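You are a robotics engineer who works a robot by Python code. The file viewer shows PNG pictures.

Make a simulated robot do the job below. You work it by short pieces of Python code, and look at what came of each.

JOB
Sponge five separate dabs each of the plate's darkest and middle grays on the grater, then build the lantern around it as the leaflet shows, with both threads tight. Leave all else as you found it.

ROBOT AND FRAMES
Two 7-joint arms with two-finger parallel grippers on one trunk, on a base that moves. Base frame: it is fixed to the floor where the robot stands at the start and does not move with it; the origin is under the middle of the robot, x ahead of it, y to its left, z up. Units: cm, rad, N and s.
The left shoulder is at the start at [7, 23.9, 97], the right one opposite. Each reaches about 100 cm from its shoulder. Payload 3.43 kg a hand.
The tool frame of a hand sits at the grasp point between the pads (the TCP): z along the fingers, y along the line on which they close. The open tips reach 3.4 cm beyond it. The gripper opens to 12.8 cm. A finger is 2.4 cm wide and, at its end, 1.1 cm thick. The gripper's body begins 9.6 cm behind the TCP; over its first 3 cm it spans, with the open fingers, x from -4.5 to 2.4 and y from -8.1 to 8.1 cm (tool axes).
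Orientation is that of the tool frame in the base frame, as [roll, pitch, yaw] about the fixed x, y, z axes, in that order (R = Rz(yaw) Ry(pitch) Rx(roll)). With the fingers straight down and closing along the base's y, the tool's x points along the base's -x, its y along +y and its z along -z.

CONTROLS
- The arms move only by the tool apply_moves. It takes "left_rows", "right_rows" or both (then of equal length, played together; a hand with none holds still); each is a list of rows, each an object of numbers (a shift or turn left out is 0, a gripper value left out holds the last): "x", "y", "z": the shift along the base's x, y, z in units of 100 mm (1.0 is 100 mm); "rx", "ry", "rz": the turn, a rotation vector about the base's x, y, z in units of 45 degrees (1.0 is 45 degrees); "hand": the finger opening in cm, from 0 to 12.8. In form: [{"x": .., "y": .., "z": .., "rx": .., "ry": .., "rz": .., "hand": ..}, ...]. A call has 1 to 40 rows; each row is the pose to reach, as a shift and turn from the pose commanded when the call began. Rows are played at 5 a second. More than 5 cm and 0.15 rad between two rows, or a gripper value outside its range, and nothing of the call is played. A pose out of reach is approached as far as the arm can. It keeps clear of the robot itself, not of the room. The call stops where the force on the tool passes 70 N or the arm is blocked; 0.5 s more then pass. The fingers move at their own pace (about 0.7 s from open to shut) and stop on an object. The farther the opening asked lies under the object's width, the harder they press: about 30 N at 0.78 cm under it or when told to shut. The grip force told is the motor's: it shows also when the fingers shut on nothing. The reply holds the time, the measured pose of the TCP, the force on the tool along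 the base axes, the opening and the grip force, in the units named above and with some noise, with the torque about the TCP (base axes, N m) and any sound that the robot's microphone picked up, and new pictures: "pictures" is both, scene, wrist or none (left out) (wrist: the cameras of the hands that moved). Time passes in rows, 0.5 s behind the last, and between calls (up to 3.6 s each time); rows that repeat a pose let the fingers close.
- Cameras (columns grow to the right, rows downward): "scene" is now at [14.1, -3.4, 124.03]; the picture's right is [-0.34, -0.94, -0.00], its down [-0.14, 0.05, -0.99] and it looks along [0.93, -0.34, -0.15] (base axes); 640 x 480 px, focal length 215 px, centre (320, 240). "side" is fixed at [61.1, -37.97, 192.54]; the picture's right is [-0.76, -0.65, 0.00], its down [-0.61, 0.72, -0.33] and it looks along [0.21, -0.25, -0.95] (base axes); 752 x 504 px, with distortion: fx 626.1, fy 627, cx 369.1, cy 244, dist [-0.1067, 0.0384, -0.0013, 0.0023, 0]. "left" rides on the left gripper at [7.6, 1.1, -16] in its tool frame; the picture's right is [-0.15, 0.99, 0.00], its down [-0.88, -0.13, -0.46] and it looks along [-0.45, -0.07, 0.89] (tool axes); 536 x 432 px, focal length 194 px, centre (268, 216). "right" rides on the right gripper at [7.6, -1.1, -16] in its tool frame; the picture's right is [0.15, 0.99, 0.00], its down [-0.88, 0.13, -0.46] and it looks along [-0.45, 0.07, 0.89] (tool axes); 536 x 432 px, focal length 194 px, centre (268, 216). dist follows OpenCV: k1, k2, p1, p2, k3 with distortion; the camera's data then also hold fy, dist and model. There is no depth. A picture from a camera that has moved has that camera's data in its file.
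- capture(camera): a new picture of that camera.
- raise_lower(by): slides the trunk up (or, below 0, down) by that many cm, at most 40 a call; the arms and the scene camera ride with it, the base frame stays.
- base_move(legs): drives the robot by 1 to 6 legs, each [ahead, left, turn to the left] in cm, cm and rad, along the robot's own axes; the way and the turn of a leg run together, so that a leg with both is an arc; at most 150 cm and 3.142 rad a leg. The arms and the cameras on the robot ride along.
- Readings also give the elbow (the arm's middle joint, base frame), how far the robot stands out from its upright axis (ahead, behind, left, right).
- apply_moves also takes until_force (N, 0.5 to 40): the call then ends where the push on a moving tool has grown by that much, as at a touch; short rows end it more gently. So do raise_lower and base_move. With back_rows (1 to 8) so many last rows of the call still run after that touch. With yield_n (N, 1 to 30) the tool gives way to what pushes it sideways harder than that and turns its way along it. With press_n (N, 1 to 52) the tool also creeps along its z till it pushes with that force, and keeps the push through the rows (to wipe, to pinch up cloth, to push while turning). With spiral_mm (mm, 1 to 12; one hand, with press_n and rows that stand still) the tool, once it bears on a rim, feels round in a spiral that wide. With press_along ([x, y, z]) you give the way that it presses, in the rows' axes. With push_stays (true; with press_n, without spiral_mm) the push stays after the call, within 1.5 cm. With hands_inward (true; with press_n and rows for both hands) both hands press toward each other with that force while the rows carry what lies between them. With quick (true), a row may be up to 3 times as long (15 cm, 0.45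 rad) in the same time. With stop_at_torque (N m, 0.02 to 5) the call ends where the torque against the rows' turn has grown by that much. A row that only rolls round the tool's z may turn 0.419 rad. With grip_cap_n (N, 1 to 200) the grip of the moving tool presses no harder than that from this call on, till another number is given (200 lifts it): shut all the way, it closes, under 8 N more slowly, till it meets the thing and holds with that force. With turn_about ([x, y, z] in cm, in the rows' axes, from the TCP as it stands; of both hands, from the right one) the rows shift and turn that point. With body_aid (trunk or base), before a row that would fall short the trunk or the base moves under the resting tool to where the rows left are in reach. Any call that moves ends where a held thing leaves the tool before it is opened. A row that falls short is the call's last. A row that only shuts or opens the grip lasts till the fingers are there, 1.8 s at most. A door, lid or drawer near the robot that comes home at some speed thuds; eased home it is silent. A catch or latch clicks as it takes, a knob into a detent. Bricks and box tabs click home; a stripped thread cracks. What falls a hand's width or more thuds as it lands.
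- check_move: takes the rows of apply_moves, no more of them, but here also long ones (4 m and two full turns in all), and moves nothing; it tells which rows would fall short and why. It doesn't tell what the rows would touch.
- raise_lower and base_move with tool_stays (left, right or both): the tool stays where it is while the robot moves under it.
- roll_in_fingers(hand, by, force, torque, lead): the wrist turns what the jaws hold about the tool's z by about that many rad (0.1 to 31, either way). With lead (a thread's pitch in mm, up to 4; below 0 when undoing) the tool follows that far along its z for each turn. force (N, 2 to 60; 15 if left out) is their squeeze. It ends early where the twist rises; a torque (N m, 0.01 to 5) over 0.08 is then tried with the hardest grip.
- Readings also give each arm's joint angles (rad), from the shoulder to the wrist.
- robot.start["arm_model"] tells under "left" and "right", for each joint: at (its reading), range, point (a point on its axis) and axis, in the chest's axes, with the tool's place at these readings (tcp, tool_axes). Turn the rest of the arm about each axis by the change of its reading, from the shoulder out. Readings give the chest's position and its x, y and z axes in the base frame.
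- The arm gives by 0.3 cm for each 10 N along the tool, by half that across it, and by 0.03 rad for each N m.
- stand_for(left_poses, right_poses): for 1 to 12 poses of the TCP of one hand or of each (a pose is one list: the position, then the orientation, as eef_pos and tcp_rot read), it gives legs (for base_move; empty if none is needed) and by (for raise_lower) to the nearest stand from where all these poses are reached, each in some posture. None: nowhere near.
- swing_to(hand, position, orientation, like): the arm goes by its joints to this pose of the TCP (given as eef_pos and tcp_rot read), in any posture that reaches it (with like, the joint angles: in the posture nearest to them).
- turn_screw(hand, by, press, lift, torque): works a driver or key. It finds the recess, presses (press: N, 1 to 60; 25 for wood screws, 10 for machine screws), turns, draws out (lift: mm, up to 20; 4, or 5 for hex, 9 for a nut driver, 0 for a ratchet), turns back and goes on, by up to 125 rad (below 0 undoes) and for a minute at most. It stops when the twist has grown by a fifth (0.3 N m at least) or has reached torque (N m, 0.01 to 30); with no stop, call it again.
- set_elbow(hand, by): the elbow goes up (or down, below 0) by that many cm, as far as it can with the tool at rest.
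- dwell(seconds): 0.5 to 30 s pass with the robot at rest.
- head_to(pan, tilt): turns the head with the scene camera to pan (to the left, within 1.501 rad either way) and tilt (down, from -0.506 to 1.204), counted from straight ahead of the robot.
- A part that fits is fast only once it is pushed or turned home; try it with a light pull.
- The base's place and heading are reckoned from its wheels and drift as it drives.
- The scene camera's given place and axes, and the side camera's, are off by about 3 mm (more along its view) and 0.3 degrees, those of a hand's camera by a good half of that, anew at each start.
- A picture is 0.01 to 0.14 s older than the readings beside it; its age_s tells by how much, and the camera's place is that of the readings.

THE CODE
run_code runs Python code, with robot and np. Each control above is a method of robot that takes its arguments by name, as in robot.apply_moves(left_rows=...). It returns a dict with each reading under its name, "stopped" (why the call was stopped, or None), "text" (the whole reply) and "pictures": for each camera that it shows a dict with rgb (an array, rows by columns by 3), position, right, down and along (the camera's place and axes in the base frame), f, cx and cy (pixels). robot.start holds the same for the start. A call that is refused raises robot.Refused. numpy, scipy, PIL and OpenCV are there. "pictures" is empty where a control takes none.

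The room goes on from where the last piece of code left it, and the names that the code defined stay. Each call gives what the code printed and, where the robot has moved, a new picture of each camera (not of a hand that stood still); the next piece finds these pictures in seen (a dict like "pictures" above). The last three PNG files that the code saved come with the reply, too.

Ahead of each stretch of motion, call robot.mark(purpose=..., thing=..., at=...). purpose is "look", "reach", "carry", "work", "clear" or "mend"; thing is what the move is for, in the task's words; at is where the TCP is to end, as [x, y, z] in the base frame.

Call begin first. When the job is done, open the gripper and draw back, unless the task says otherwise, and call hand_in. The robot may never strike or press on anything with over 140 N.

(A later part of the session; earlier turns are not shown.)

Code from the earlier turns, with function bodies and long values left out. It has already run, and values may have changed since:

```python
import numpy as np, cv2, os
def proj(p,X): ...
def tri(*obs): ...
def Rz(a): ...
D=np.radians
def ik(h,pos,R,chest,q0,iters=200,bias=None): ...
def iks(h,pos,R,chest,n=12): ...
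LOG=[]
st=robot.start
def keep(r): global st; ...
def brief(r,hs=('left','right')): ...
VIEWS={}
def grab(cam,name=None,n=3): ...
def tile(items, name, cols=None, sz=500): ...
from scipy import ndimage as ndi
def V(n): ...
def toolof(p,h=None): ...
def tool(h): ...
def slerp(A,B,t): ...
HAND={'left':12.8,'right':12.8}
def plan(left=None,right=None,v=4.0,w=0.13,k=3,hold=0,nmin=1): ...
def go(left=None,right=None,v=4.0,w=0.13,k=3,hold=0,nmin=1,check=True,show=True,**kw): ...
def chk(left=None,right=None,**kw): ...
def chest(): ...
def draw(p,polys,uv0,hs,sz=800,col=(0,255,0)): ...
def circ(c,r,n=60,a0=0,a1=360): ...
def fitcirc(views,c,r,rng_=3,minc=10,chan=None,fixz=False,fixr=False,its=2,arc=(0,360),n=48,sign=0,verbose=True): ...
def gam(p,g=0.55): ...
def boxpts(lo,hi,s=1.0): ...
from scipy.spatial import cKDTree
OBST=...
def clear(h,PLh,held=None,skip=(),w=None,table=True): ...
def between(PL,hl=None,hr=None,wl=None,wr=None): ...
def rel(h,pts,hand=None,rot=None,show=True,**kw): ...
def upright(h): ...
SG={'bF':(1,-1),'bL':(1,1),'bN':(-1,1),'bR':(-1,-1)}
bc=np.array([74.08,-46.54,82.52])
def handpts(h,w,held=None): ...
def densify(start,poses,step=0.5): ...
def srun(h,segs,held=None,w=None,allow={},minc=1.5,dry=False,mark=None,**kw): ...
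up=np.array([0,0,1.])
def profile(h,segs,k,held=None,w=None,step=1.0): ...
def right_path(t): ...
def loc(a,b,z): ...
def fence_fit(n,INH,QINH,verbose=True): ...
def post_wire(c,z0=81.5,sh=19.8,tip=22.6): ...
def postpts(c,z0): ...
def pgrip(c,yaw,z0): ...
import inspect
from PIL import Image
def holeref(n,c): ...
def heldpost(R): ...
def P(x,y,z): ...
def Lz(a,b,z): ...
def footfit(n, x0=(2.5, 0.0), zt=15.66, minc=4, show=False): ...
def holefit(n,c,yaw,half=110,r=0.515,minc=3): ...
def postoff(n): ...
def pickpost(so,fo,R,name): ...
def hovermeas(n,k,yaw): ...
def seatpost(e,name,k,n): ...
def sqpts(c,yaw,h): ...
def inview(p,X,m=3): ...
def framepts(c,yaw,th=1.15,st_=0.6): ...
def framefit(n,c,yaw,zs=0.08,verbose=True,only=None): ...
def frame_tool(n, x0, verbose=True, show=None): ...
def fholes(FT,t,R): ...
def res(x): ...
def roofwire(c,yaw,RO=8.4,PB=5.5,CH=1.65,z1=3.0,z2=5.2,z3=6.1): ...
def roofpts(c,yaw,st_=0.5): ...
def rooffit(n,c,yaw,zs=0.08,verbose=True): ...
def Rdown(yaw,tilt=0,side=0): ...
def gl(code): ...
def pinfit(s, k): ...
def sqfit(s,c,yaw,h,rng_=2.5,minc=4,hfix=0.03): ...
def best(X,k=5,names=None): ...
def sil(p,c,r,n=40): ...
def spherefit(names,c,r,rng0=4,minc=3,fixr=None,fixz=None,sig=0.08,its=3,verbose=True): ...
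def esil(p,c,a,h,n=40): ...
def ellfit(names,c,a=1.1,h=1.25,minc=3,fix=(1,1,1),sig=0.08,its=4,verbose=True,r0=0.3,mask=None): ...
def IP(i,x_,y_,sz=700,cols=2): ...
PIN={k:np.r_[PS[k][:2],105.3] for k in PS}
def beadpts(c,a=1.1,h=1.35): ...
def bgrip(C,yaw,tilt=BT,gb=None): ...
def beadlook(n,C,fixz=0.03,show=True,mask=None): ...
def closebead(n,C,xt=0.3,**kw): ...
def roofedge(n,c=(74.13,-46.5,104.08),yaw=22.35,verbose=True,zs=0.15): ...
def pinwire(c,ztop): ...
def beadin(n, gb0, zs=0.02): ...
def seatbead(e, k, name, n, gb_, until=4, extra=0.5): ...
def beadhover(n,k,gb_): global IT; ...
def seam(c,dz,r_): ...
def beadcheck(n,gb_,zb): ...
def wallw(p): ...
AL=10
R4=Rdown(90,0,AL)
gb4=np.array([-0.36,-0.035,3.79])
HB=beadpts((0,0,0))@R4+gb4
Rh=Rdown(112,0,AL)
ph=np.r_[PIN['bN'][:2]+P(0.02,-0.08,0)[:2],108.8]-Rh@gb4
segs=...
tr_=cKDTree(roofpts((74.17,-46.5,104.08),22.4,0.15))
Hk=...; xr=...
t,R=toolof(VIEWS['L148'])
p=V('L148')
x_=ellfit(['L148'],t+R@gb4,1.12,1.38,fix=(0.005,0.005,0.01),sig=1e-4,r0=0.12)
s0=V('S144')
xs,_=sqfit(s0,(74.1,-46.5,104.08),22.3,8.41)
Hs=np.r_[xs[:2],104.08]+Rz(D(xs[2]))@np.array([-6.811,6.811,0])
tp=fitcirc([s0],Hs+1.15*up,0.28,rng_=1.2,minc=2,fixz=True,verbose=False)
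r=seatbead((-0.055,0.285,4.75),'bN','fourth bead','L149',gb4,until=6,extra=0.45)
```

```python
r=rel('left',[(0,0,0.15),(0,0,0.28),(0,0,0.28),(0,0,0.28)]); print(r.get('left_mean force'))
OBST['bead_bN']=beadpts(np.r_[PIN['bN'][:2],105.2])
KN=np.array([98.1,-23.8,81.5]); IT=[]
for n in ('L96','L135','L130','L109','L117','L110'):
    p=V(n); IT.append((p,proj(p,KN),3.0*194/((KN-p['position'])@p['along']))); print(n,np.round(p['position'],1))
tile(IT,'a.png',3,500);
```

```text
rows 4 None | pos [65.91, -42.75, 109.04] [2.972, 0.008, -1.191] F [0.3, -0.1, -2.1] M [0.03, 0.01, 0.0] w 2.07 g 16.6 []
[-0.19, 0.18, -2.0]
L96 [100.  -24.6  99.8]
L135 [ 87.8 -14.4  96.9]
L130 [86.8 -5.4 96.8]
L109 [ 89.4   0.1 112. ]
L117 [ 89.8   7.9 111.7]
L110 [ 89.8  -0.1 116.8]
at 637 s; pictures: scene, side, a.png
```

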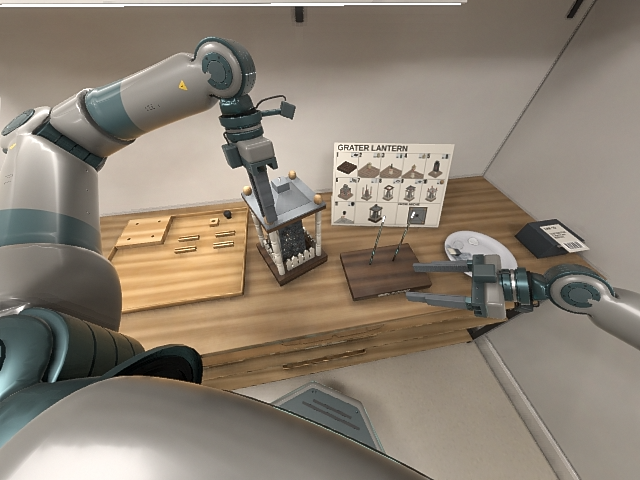

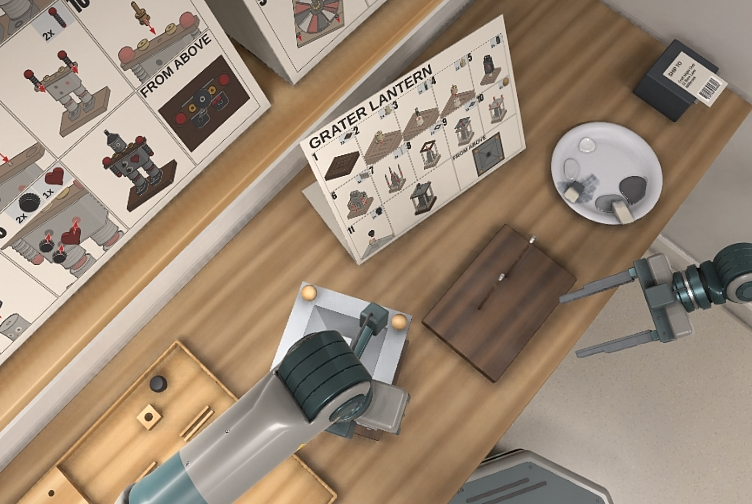

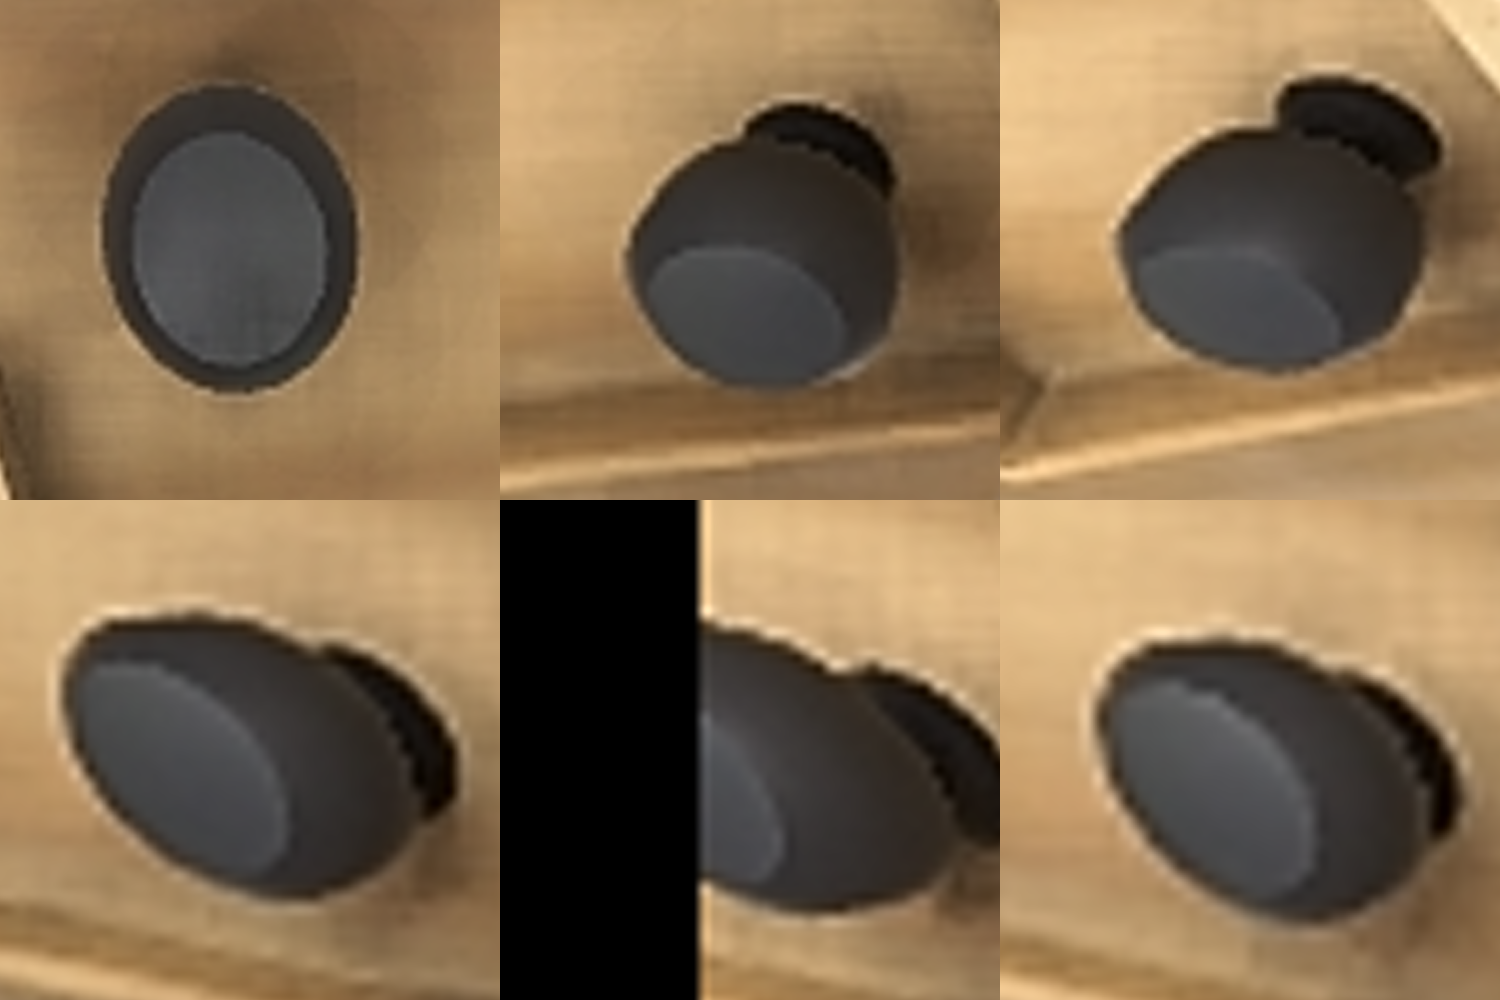

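```python
def IP3(i,x_,y_): return IP(i,x_,y_,500,3)
top=tri(IP3(0,230,249),IP3(1,748,317),IP3(2,1238,310),IP3(3,180,770),IP3(5,1213,793)); print(top)
vs=[V(n) for n in ('L96','L135','L136','L130','L131','L109','L110')]
kt=fitcirc(vs,top[0],1.1,rng_=1.2,minc=2,its=3)
kf=fitcirc([V(n) for n in ('L135','L136','L130','L131')],np.r_[kt[:2],79.65],1.05,rng_=1.5,minc=5,its=3,fixz=True,arc=(60,200))
# radius bound at each height, from the dark outline in the oblique views
prof=[]
zs_=np.arange(79.6,kt[2]+0.2,0.1)
for n in ('L96','L135','L130','L109','L110'):
    p=V(n); g_=ndi.gaussian_filter(p['rgb'].astype(float)@np.array([1,0,0.]),0.3); off=fitcirc([p],kt[:3],kt[3],rng_=1.0,minc=2,fixz=True,fixr=True,verbose=False)[:2]; rr=[]
    for z_ in zs_:
        r_=0.1
        while r_<2:
            uv=proj(p,circ(np.r_[off,z_],r_+0.02,48))
            if (ndi.map_coordinates(g_,[uv[:,1],uv[:,0]],order=1)>128).any(): break
            r_+=0.02
        rr.append(r_)
    prof.append(rr)
prof=np.array(prof); print(np.round(np.c_[zs_,prof.T,prof.min(0)],2))
```

```text
(array([ 98.284, -23.647,  82.52 ]), [0.04, 0.06, 0.15, 0.2, 0.13])
[ 98.317 -23.605  82.6     1.104] [25, 44, 46, 12, 26, 27, 40] 0.3115050549059488
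[ 98.247 -23.54   79.65    0.991] [48, 48, 16, 48] 0.4909130070679531
[[79.6   1.56  0.96  0.9   1.    0.96  0.9 ]
 [79.7   1.56  0.98  0.88  1.08  0.98  0.88]
 [79.8   1.56  0.98  0.84  1.08  1.    0.84]
 [79.9   1.56  1.02  0.82  1.1   1.02  0.82]
 [80.    1.56  1.02  0.82  1.12  1.04  0.82]
 [80.1   1.56  1.06  0.84  1.14  1.06  0.84]
 [80.2   1.56  1.08  0.86  1.16  1.08  0.86]
 [80.3   1.56  1.12  0.9   1.18  1.12  0.9 ]
 [80.4   1.56  1.16  0.96  1.22  1.14  0.96]
 [80.5   1.56  1.2   1.02  1.26  1.16  1.02]
 [80.6   1.54  1.24  1.1   1.28  1.2   1.1 ]
 [80.7   1.54  1.28  1.16  1.32  1.26  1.16]
 [80.8   1.54  1.32  1.26  1.38  1.28  1.26]
 [80.9   1.54  1.36  1.3   1.42  1.32  1.3 ]
 [81.    1.52  1.4   1.34  1.46  1.36  1.34]
 [81.1   1.52  1.42  1.36  1.48  1.38  1.36]
 [81.2   1.52  1.44  1.4   1.48  1.4   1.4 ]
 [81.3   1.52  1.46  1.4   1.48  1.4   1.4 ]
 [81.4   1.5   1.46  1.42  1.52  1.42  1.42]
 [81.5   1.5   1.46  1.42  1.46  1.42  1.42]
 [81.6   1.5   1.48  1.42  1.5   1.42  1.42]
 [81.7   1.5   1.48  1.42  1.48  1.42  1.42]
 [81.8   1.5   1.48  1.42  1.46  1.42  1.42]
 [81.9   1.5   1.48  1.44  1.44  1.42  1.42]
 [82.    1.48  1.46  1.42  1.44  1.42  1.42]
 [82.1   1.48  1.46  1.4   1.38  1.4   1.38]
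 [82.2   1.46  1.38  1.34  1.34  1.34  1.34]
 [82.3   1.44  1.32  1.24  1.3   1.28  1.24]
 [82.4   1.42  1.26  1.18  1.24  1.22  1.18]
 [82.5   1.4   1.2   1.12  1.16  1.14  1.12]
 [82.6   1.38  1.1   1.02  1.08  1.06  1.02]
 [82.7   1.36  1.02  0.88  1.    0.98  0.88]
 [82.8   1.34  0.92  0.74  0.92  0.9   0.74]]
at 637 s; pictures: none, as the robot has not moved
```

```python
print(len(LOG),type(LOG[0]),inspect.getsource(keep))
def txt(e_): return e_ if isinstance(e_,str) else (e_.get('text','') if isinstance(e_,dict) else str(e_))
idx=[i for i,e_ in enumerate(LOG) if 'roll' in txt(e_).lower() or 'twist' in txt(e_).lower() or 'torque' in txt(e_).lower()]
print(idx)
import re
for i in sorted(set(j for i in idx for j in range(max(i-2,0),min(i+1,len(LOG))))):
    L_=txt(LOG[i]).split('\n'); print(i,' | '.join(l for l in L_ if not re.match(r'(right_|chest|stands|robot x|trunk|left_elbow|left_joint|pictures)',l))[:900])
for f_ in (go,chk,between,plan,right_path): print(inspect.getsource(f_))
```

```text
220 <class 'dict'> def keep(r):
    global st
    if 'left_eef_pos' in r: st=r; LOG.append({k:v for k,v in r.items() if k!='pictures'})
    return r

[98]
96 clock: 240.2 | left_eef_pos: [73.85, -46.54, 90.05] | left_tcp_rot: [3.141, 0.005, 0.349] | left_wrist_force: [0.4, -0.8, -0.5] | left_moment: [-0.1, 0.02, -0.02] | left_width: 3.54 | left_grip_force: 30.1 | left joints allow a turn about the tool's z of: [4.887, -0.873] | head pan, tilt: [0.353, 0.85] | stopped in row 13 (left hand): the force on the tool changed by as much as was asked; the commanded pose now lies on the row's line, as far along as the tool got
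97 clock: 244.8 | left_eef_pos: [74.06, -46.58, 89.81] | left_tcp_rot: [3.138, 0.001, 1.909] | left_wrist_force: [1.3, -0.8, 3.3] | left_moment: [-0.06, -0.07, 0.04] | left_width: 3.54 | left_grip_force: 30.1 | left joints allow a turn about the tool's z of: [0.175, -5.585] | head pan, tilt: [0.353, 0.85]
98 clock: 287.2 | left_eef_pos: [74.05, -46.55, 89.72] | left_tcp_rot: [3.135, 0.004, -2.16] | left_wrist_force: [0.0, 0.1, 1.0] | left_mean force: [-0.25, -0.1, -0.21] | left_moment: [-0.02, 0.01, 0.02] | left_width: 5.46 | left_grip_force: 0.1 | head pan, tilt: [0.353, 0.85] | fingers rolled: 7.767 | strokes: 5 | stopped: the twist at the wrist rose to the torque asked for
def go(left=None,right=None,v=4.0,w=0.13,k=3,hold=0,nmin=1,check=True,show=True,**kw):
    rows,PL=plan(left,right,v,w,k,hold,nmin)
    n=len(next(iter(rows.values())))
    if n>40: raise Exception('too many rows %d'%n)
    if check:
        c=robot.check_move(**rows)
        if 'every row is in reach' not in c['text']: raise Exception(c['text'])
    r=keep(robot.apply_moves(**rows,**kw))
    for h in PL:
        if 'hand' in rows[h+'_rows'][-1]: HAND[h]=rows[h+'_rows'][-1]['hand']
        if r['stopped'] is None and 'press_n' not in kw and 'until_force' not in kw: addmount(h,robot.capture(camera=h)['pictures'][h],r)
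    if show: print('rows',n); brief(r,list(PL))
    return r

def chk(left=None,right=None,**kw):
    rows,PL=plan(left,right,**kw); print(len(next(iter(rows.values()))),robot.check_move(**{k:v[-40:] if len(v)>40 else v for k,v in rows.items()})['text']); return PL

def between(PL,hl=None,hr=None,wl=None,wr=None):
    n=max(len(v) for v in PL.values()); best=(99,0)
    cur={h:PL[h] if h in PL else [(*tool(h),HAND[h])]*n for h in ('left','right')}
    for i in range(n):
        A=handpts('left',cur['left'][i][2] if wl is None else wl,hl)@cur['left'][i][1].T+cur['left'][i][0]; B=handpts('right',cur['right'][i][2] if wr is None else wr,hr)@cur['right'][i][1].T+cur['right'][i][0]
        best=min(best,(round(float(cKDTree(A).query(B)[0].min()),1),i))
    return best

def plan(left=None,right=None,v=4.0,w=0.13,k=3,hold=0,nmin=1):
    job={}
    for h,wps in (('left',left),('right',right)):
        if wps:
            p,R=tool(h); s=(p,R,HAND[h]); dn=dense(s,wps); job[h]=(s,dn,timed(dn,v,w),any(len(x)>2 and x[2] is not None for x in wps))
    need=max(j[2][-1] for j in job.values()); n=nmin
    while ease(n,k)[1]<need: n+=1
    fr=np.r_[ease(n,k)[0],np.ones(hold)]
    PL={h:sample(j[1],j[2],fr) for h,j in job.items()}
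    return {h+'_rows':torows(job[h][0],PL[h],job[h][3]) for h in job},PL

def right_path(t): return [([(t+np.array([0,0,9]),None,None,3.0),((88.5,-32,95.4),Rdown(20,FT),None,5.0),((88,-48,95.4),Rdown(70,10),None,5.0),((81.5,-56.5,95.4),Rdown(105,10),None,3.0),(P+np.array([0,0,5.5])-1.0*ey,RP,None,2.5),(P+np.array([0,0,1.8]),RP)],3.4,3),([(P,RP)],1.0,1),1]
at 637 s; pictures: none, as the robot has not moved
```

```python
KN=np.array([98.29,-23.58,79.6])
def knobpts(c):
    return np.vstack([circ(np.array(c)+z_*up,r_,20) for z_,r_ in ((0,1.0),(0.4,0.85),(0.8,1.0),(1.2,1.28),(1.6,1.42),(2.0,1.47),(2.4,1.46),(2.7,1.3),(3.0,1.1),(3.0,0.5))])
OBST['knob']=knobpts(KN); OBST['capblock']=boxpts([93.95,-20.2,79.6],[97.25,-16.9,81.2],0.2); OBST['farwall']=boxpts([101.8,-29.5,79.6],[102.25,15,81.1],0.2)
for yw in (-40,-25,-10,0,20,60,75,90,112):
    print(yw,{k:v[0] for k,v in clear('left',[(KN+4.5*up,Rdown(yw),4.4)]).items() if v[0]<4})
RC=np.array([74.17,-46.5,103.3]); rex=Rz(D(22.4))@np.array([1.,0,0]); rey=np.cross(up,rex)
tr,Rr=tool('right'); print(tr,np.round(Rr,2),st['right_joint angles'])
OBST['roof']=roofpts((74.17,-46.5,104.1),22.4); OBST['frame']=framepts((74.15,-46.48,103.68),22.3)
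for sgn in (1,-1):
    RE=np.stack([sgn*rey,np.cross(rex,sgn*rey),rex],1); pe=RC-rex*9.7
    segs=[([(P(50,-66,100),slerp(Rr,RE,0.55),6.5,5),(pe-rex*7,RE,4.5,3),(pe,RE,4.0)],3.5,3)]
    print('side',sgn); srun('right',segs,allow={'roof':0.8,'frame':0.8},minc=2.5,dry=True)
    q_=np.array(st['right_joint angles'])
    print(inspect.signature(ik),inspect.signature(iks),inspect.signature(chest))
```

```text
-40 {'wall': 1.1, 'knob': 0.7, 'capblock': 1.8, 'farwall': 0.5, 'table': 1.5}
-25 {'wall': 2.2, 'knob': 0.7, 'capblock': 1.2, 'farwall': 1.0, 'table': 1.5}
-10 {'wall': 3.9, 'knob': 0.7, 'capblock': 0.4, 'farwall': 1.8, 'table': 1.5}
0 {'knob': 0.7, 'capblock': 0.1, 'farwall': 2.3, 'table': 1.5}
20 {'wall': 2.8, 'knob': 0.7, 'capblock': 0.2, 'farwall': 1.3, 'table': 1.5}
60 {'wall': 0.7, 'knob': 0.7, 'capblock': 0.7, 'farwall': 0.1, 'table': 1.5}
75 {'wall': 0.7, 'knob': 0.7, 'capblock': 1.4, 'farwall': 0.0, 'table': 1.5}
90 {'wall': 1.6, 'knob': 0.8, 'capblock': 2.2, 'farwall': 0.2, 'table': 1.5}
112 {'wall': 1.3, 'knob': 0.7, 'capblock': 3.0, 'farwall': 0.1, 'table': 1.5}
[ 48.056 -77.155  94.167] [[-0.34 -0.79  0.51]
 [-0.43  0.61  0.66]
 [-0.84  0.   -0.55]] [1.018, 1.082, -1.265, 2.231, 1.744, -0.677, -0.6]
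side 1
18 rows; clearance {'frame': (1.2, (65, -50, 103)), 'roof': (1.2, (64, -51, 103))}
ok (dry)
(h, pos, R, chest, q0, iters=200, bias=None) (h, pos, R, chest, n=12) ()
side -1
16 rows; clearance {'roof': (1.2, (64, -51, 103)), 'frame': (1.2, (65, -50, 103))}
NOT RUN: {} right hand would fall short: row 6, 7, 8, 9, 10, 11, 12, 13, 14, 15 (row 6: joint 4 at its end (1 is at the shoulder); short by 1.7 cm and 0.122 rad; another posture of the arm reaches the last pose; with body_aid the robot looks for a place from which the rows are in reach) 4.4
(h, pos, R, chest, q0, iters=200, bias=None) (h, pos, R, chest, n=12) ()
at 637 s; pictures: scene, side
```

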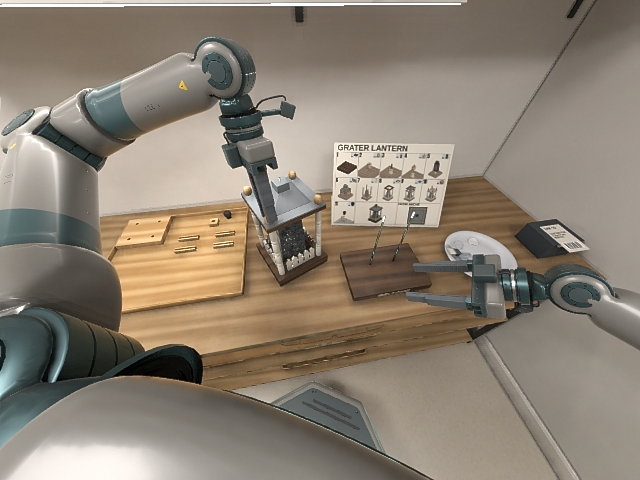

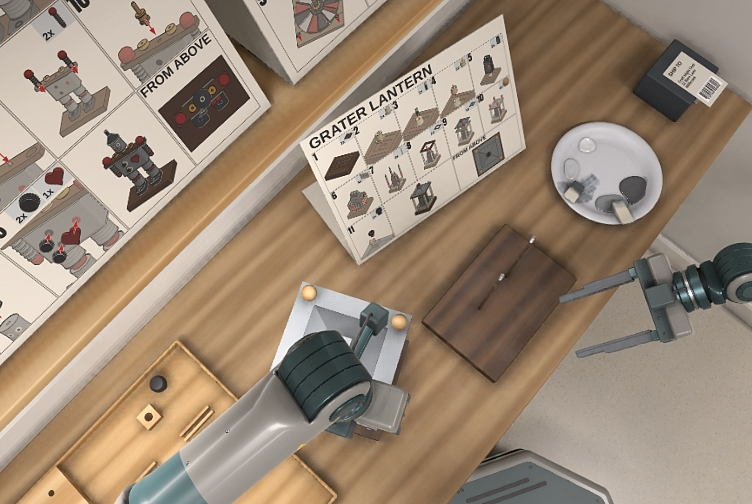

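```python
t,R=tool('left'); t1=t-0.15*up; Rk=Rdown(-18); pk=KN+4.5*up
s1=[([(t1,R)],1,1),([(t1,R,3.4)],1,1),2,([(t1-R[:,2]*5.0,R,3.4)],2.6,2)]
s2=[([(P(68.5,-30,113.5),Rdown(92,0,7),3.6,5),(P(76,-20,100),Rdown(45,0,3),4.2,8),(P(90,-22.5,92),Rdown(-5),4.4,5),(pk+6*up,Rk,4.4,3),(pk+1*up,Rk,4.4)],4,3,0.145),([(pk,Rk,4.4)],0.6,1),1]
for k in ('roof','bead_bN','bead_bL','shelf','wall','knob'): profile('left',s1+s2,k,None,None,step=4)
r=srun('left',s1,allow={'roof':0.15,'bead_bN':0,'p_bN':0.02,'frame':0.5},minc=2.3,mark=('clear','fourth bead'),grip_cap_n=200)
if r: r=srun('left',s2,allow={'knob':0.6,'table':1,'farwall':1,'capblock':0.6},minc=2.3,mark=('reach','knob'))
def knobtop(n,c,zs=None):
    p_=V(n); t_,R_=toolof(VIEWS[n]); x_=fitcirc([p_],np.array(c,float),1.1,rng_=3,minc=1.5,fixz=True,fixr=True,verbose=False,its=1); x_=fitcirc([p_],x_[:3],1.1,rng_=1.2,minc=1.5,fixz=True,verbose=False,its=2)
    print('knob top',x_,'in tool',R_.T@(x_[:3]-t_),'tool',t_)
    Image.fromarray(np.hstack([draw(p_,[circ(x_[:3],x_[3]),circ(x_[:3]-0.8*up,1.47),circ(x_[:3]-3*up,1.0)],proj(p_,x_[:3]-up),36,650),gam(tile([(p_,proj(p_,x_[:3]-up),36)],None,1,650))])).save('a.png'); return x_
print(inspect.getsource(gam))
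if r:
    grab('left','L150',n=6); grab('side','S150',n=6); grab('scene','C150',n=6)
    Image.fromarray(tile([(V('S150'),proj(V('S150'),bc+21*up),90),(V('C150'),proj(V('C150'),bc+14*up),60)],None,2,600)).save('b.png')
    kx=knobtop('L150',KN+3*up)
```

```text
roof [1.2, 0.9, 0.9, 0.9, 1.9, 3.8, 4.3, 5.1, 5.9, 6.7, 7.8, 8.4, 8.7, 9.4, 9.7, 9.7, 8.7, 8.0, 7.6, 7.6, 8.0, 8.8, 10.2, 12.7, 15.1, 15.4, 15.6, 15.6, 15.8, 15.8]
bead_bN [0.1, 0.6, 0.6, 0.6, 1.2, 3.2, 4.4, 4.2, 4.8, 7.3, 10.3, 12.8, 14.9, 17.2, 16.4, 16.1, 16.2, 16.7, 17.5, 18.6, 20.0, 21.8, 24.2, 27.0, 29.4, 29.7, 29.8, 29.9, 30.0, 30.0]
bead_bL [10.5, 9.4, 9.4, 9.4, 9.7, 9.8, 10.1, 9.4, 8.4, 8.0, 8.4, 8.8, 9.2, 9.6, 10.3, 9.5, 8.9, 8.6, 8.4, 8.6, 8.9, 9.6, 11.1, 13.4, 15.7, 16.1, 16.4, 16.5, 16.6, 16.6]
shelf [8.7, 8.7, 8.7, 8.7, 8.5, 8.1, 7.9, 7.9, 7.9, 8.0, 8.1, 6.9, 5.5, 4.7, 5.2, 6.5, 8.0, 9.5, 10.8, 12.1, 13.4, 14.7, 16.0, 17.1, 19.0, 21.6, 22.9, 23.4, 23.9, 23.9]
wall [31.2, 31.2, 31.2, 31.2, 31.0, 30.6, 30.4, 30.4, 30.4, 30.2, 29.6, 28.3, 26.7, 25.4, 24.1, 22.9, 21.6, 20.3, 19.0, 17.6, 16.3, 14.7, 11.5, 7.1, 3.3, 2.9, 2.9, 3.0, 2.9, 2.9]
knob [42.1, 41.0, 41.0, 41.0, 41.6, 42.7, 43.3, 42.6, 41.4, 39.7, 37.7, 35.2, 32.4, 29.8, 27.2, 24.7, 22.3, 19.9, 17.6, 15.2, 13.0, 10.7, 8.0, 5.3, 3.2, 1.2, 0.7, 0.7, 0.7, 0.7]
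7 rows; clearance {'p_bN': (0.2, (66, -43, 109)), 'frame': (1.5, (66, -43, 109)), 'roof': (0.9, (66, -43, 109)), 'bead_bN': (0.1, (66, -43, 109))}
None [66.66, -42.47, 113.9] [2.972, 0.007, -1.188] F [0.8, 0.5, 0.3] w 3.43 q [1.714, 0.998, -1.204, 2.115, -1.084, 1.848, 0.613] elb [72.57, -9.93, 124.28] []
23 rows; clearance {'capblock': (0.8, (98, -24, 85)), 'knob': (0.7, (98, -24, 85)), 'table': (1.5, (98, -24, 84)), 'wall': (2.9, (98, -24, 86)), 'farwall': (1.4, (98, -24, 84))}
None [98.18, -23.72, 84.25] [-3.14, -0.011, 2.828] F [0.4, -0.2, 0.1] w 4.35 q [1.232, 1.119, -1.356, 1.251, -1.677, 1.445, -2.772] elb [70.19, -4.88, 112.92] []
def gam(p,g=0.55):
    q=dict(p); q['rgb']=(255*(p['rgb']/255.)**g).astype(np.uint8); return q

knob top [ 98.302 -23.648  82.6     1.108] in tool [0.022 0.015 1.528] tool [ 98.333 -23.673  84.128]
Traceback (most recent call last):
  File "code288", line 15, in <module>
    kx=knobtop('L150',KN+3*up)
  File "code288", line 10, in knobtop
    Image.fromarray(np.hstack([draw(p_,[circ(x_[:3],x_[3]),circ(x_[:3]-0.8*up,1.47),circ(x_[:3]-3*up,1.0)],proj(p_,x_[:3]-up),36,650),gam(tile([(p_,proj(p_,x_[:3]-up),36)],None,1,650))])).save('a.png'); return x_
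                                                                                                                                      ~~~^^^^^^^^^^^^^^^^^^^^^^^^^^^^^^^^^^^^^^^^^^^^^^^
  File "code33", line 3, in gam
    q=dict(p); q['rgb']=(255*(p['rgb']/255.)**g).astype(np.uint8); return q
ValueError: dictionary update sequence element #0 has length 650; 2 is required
at 644 s; pictures: scene, left, side, b.png
```

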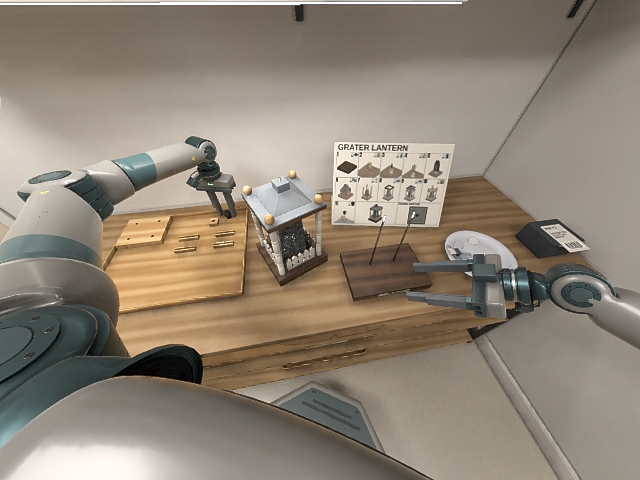

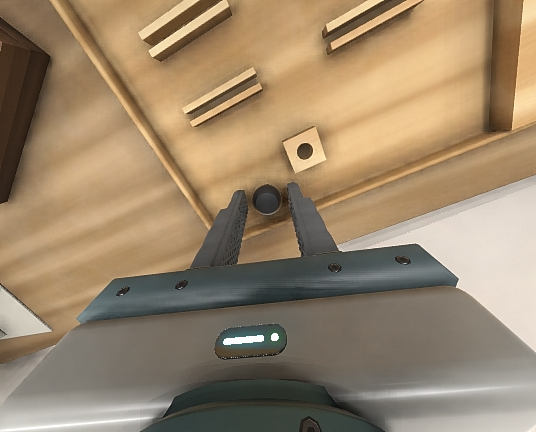

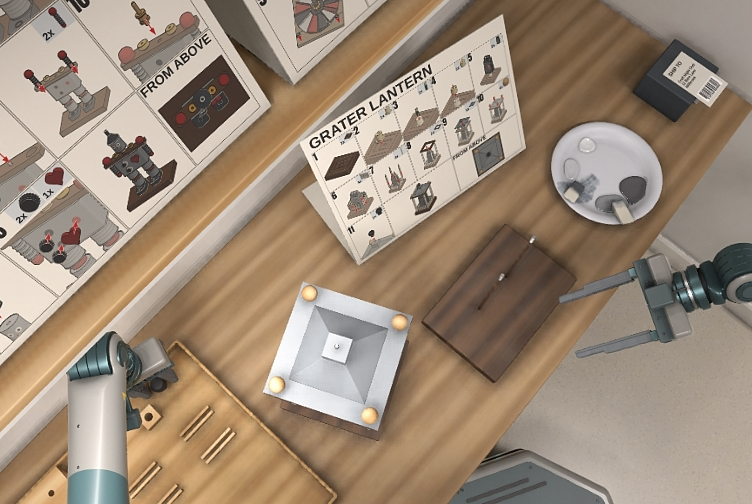

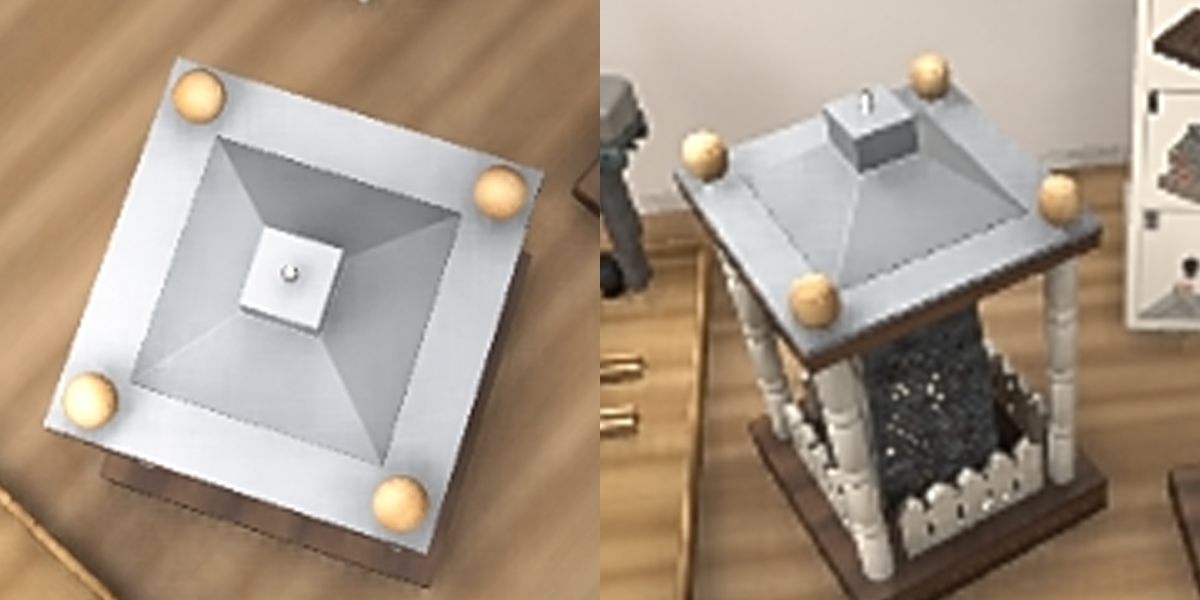

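```python
def knobtop(n,c):
    p_=V(n); t_,R_=toolof(VIEWS[n]); x_=fitcirc([p_],np.array(c,float),1.1,rng_=2.5,minc=1.5,fixz=True,fixr=True,verbose=False,its=1); x_=fitcirc([p_],x_[:3],1.1,rng_=1.2,minc=1.5,fixz=True,verbose=False,its=2)
    print('knob top',x_,'in tool',R_.T@(x_[:3]-t_),'tool',t_)
    Image.fromarray(np.hstack([draw(p_,[circ(x_[:3],x_[3]),circ(x_[:3]-0.8*up,1.47),circ(x_[:3]-3*up,1.0)],proj(p_,x_[:3]-up),36,650),tile([(gam(p_),proj(p_,x_[:3]-up),36)],None,1,650)])).save('a.png'); return x_
rv=upright('left')*0.85; print(rv); d=-np.cross(rv,np.array([0,0,-2.3]))
r=rel('left',[d]*6,hand=[4.0,3.6,3.1,2.6,2.0,2.0],rot=rv)
grab('left','L151',n=6); kx=knobtop('L151',KN+3*up); print(upright('left'))
```

```text
[-0.002 -0.009 -0.   ]
rows 6 None | pos [98.16, -23.73, 84.26] [3.141, 0.001, 2.827] F [-0.1, 0.5, -0.3] M [0.03, -0.01, 0.01] w 2.8 g 28.3 []
knob top [ 98.288 -23.666  82.6     1.111] in tool [0.021 0.004 1.537] tool [ 98.306 -23.674  84.137]
[0.    0.001 0.   ]
at 646 s; pictures: scene, left, side, a.png
```

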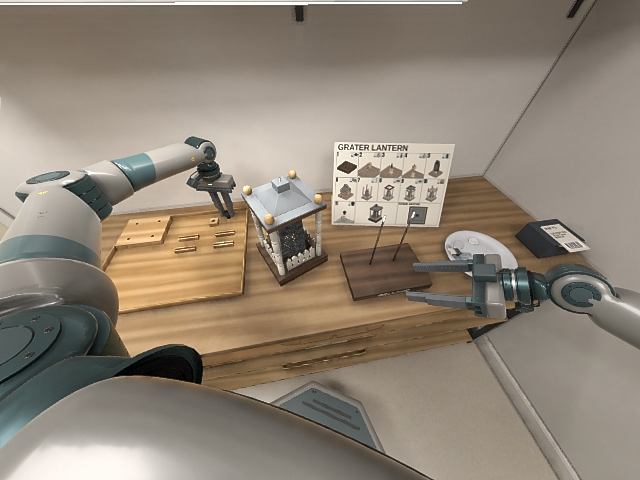

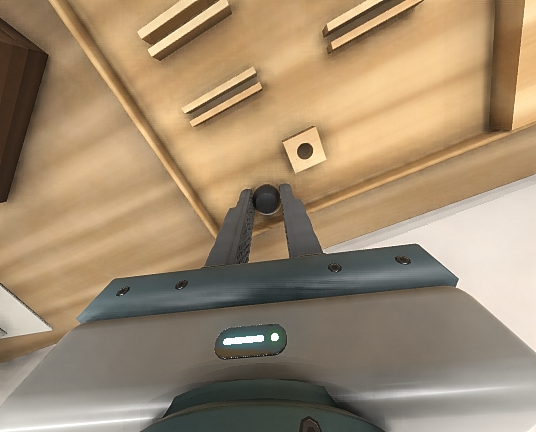

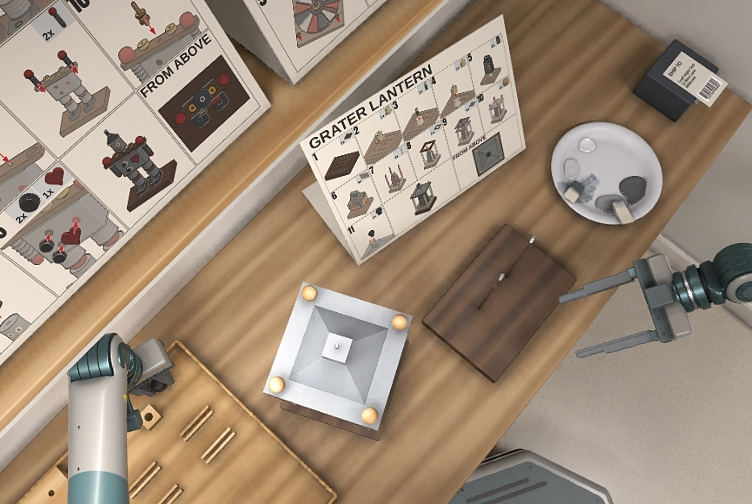

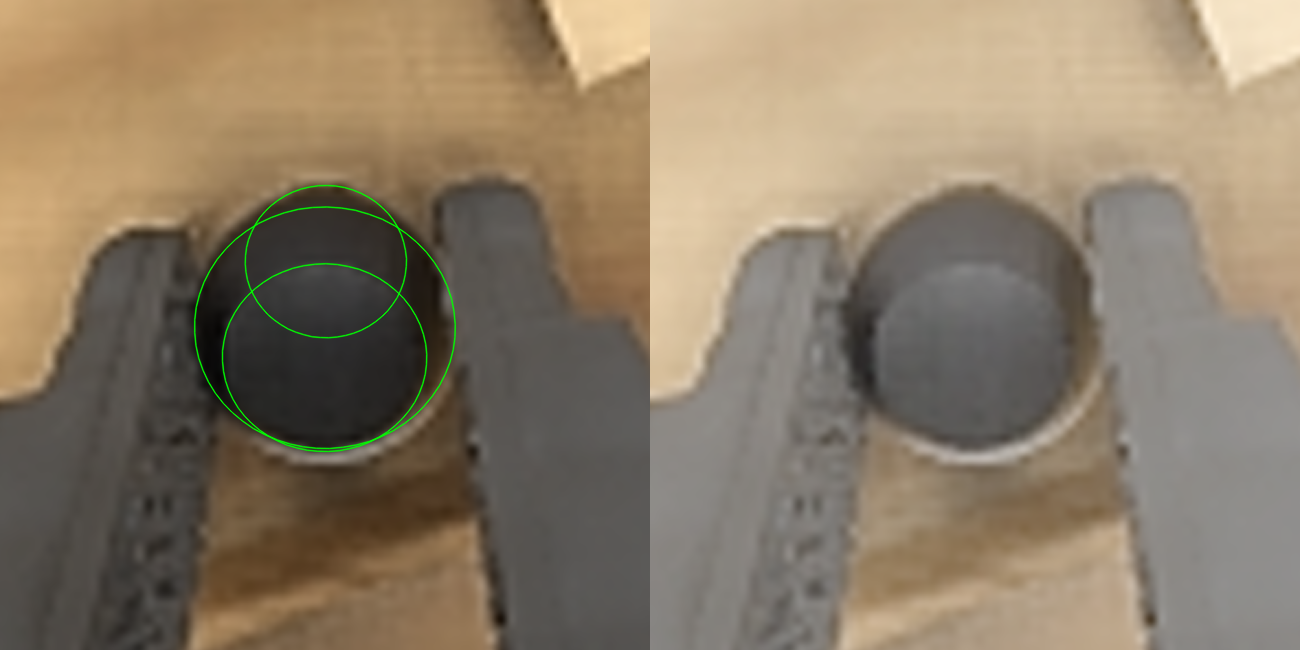

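```python
t,R=toolof(VIEWS['L151']); HK=knobpts((0,0,0))*np.array([1,1,-1])+np.array([0,0,4.58]); OBST.pop('knob',None)
t,R=tool('left'); Rs=Rdown(112); ps=np.array([74.17,-46.5,116.3])
RE=np.stack([rey,up,rex],1); pe=RC-rex*9.7; tr,Rr=tool('right')
wl=[(t+5.5*up,R,None,3),(P(89,-22,94),Rdown(0),None,5),(P(74.5,-22,102),Rdown(45),None,6),(P(72.5,-30,118),Rdown(85),None,5),(ps+P(-0.3,3,1.3),Rs,None,2),(ps,Rs)]
wr=[(P(50,-66,100),slerp(Rr,RE,0.55),6.5,5),(pe-rex*9,RE,4.5,3),(pe-rex*5.2,RE,4.2)]
rows,PL=plan(wl,wr,v=3.9,w=0.14,k=4,hold=1); print(len(rows['left_rows']),robot.check_move(**rows)['text'])
cl={h:clear(h,densify((*tool(h),HAND[h]),PL[h]),HK if h=='left' else None,w=2.8 if h=='left' else None) for h in PL}
print({h:{k:v[0] for k,v in c_.items() if v[0]<6} for h,c_ in cl.items()},between(PL,hl=HK,wl=2.8))
```

```text
23 every row is in reach
{'left': {'wall': 2.9, 'capblock': 1.0, 'farwall': 1.6, 'table': 0.8, 'roof': 1.7, 'shelf': 4.7}, 'right': {'frame': 3.4, 'roof': 3.4}} (11.0, 21)
at 646 s; pictures: scene, side
```

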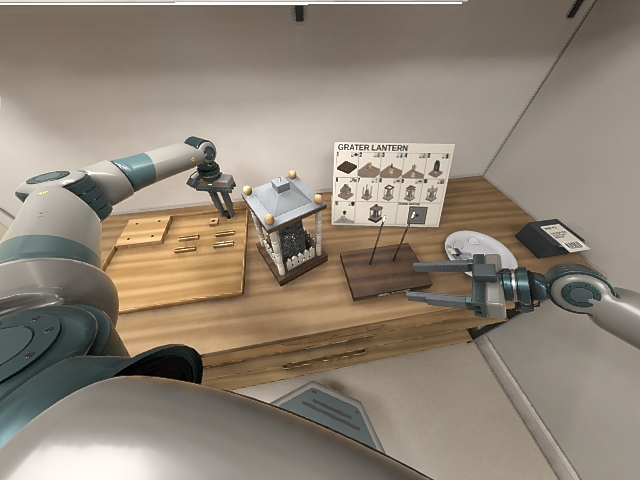

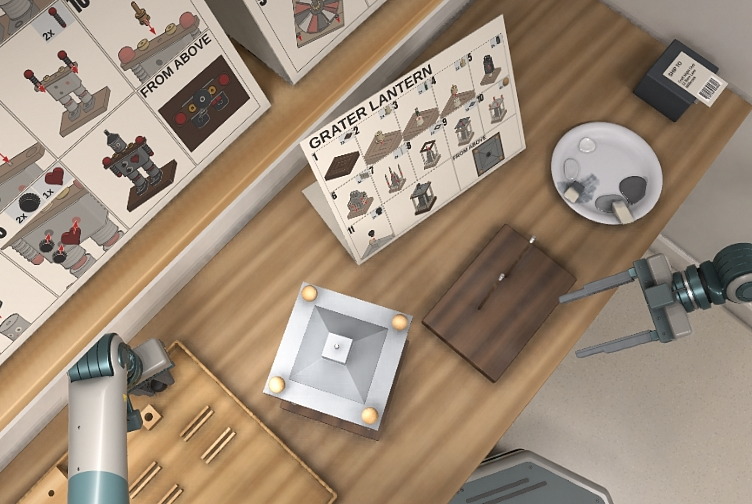

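```python
robot.mark(purpose='carry',thing='knob (the right hand comes up to hold the roof)',at=[74.2,-46.5,116.3])
r=keep(robot.apply_moves(**rows)); HAND['right']=rows['right_rows'][-1]['hand']; brief(r,['left','right'])
grab('left','L152',n=6); grab('right','R152',n=6); grab('side','S152',n=6); grab('scene','C152',n=6)
xr=roofedge('L152'); t,R=toolof(VIEWS['L152']); print('left',t,upright('left')); kx=knobtop('L152',t+R@np.array([0.02,0,1.55]))
pr=V('R152'); trr,Rrr=toolof(VIEWS['R152']); print('right',trr,np.round(Rrr,3))
kc=t+R@np.array([0.02,0,4.58])
im=draw(pr,roofwire(xr[:3],xr[3])+[sqpts(xr[:3]-1.58*up,xr[3],8.41),circ(kc,1.0),circ(kc+3*up,1.1)],proj(pr,xr[:3]+2*up),110,1000)
Image.fromarray(im).save('b.png')
```

```text
t 651.7 stopped: None
  left [ 74.05 -46.44 116.23] [ 3.141  0.002 -1.186] F [-0.1, -0.2, -0.1] M [0.0, 0.02, -0.01] w 2.8 g 27.9 
     q [1.965, 0.88, -1.529, 1.909, -1.213, 1.808, 0.45] elb [72.78, -13.8, 131.02]
  right [ 60.22 -52.25 103.39] [1.57  0.003 1.961] F [-0.1, -0.2, 0.0] M [-0.02, 0.01, -0.02] w 4.3 g 0.2 
     q [0.168, -0.024, -0.773, 2.405, 0.223, -0.962, 1.539] elb [16.97, -68.41, 77.68]
  extra {"left joints allow a turn about the tool's z of": [3.491, -2.618], "right joints allow a turn about the tool's z of": [0.349, -6.283]}
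L152 roof [ 73.967 -46.562 104.147  22.245] [29, 30, 27, 2, 3, 12, 3, 0] 0.1
left [ 73.966 -46.509 116.246] [-0.002 -0.003 -0.   ]
knob top [ 73.983 -46.529 114.696   1.105] in tool [ 0.03  -0.013  1.55 ] tool [ 73.966 -46.509 116.246]
right [ 60.278 -52.147 103.464] [[-0.381 -0.001  0.925]
 [ 0.925  0.002  0.381]
 [-0.002  1.     0.001]]
at 652 s; pictures: scene, right, left, side, a.png, b.png
```

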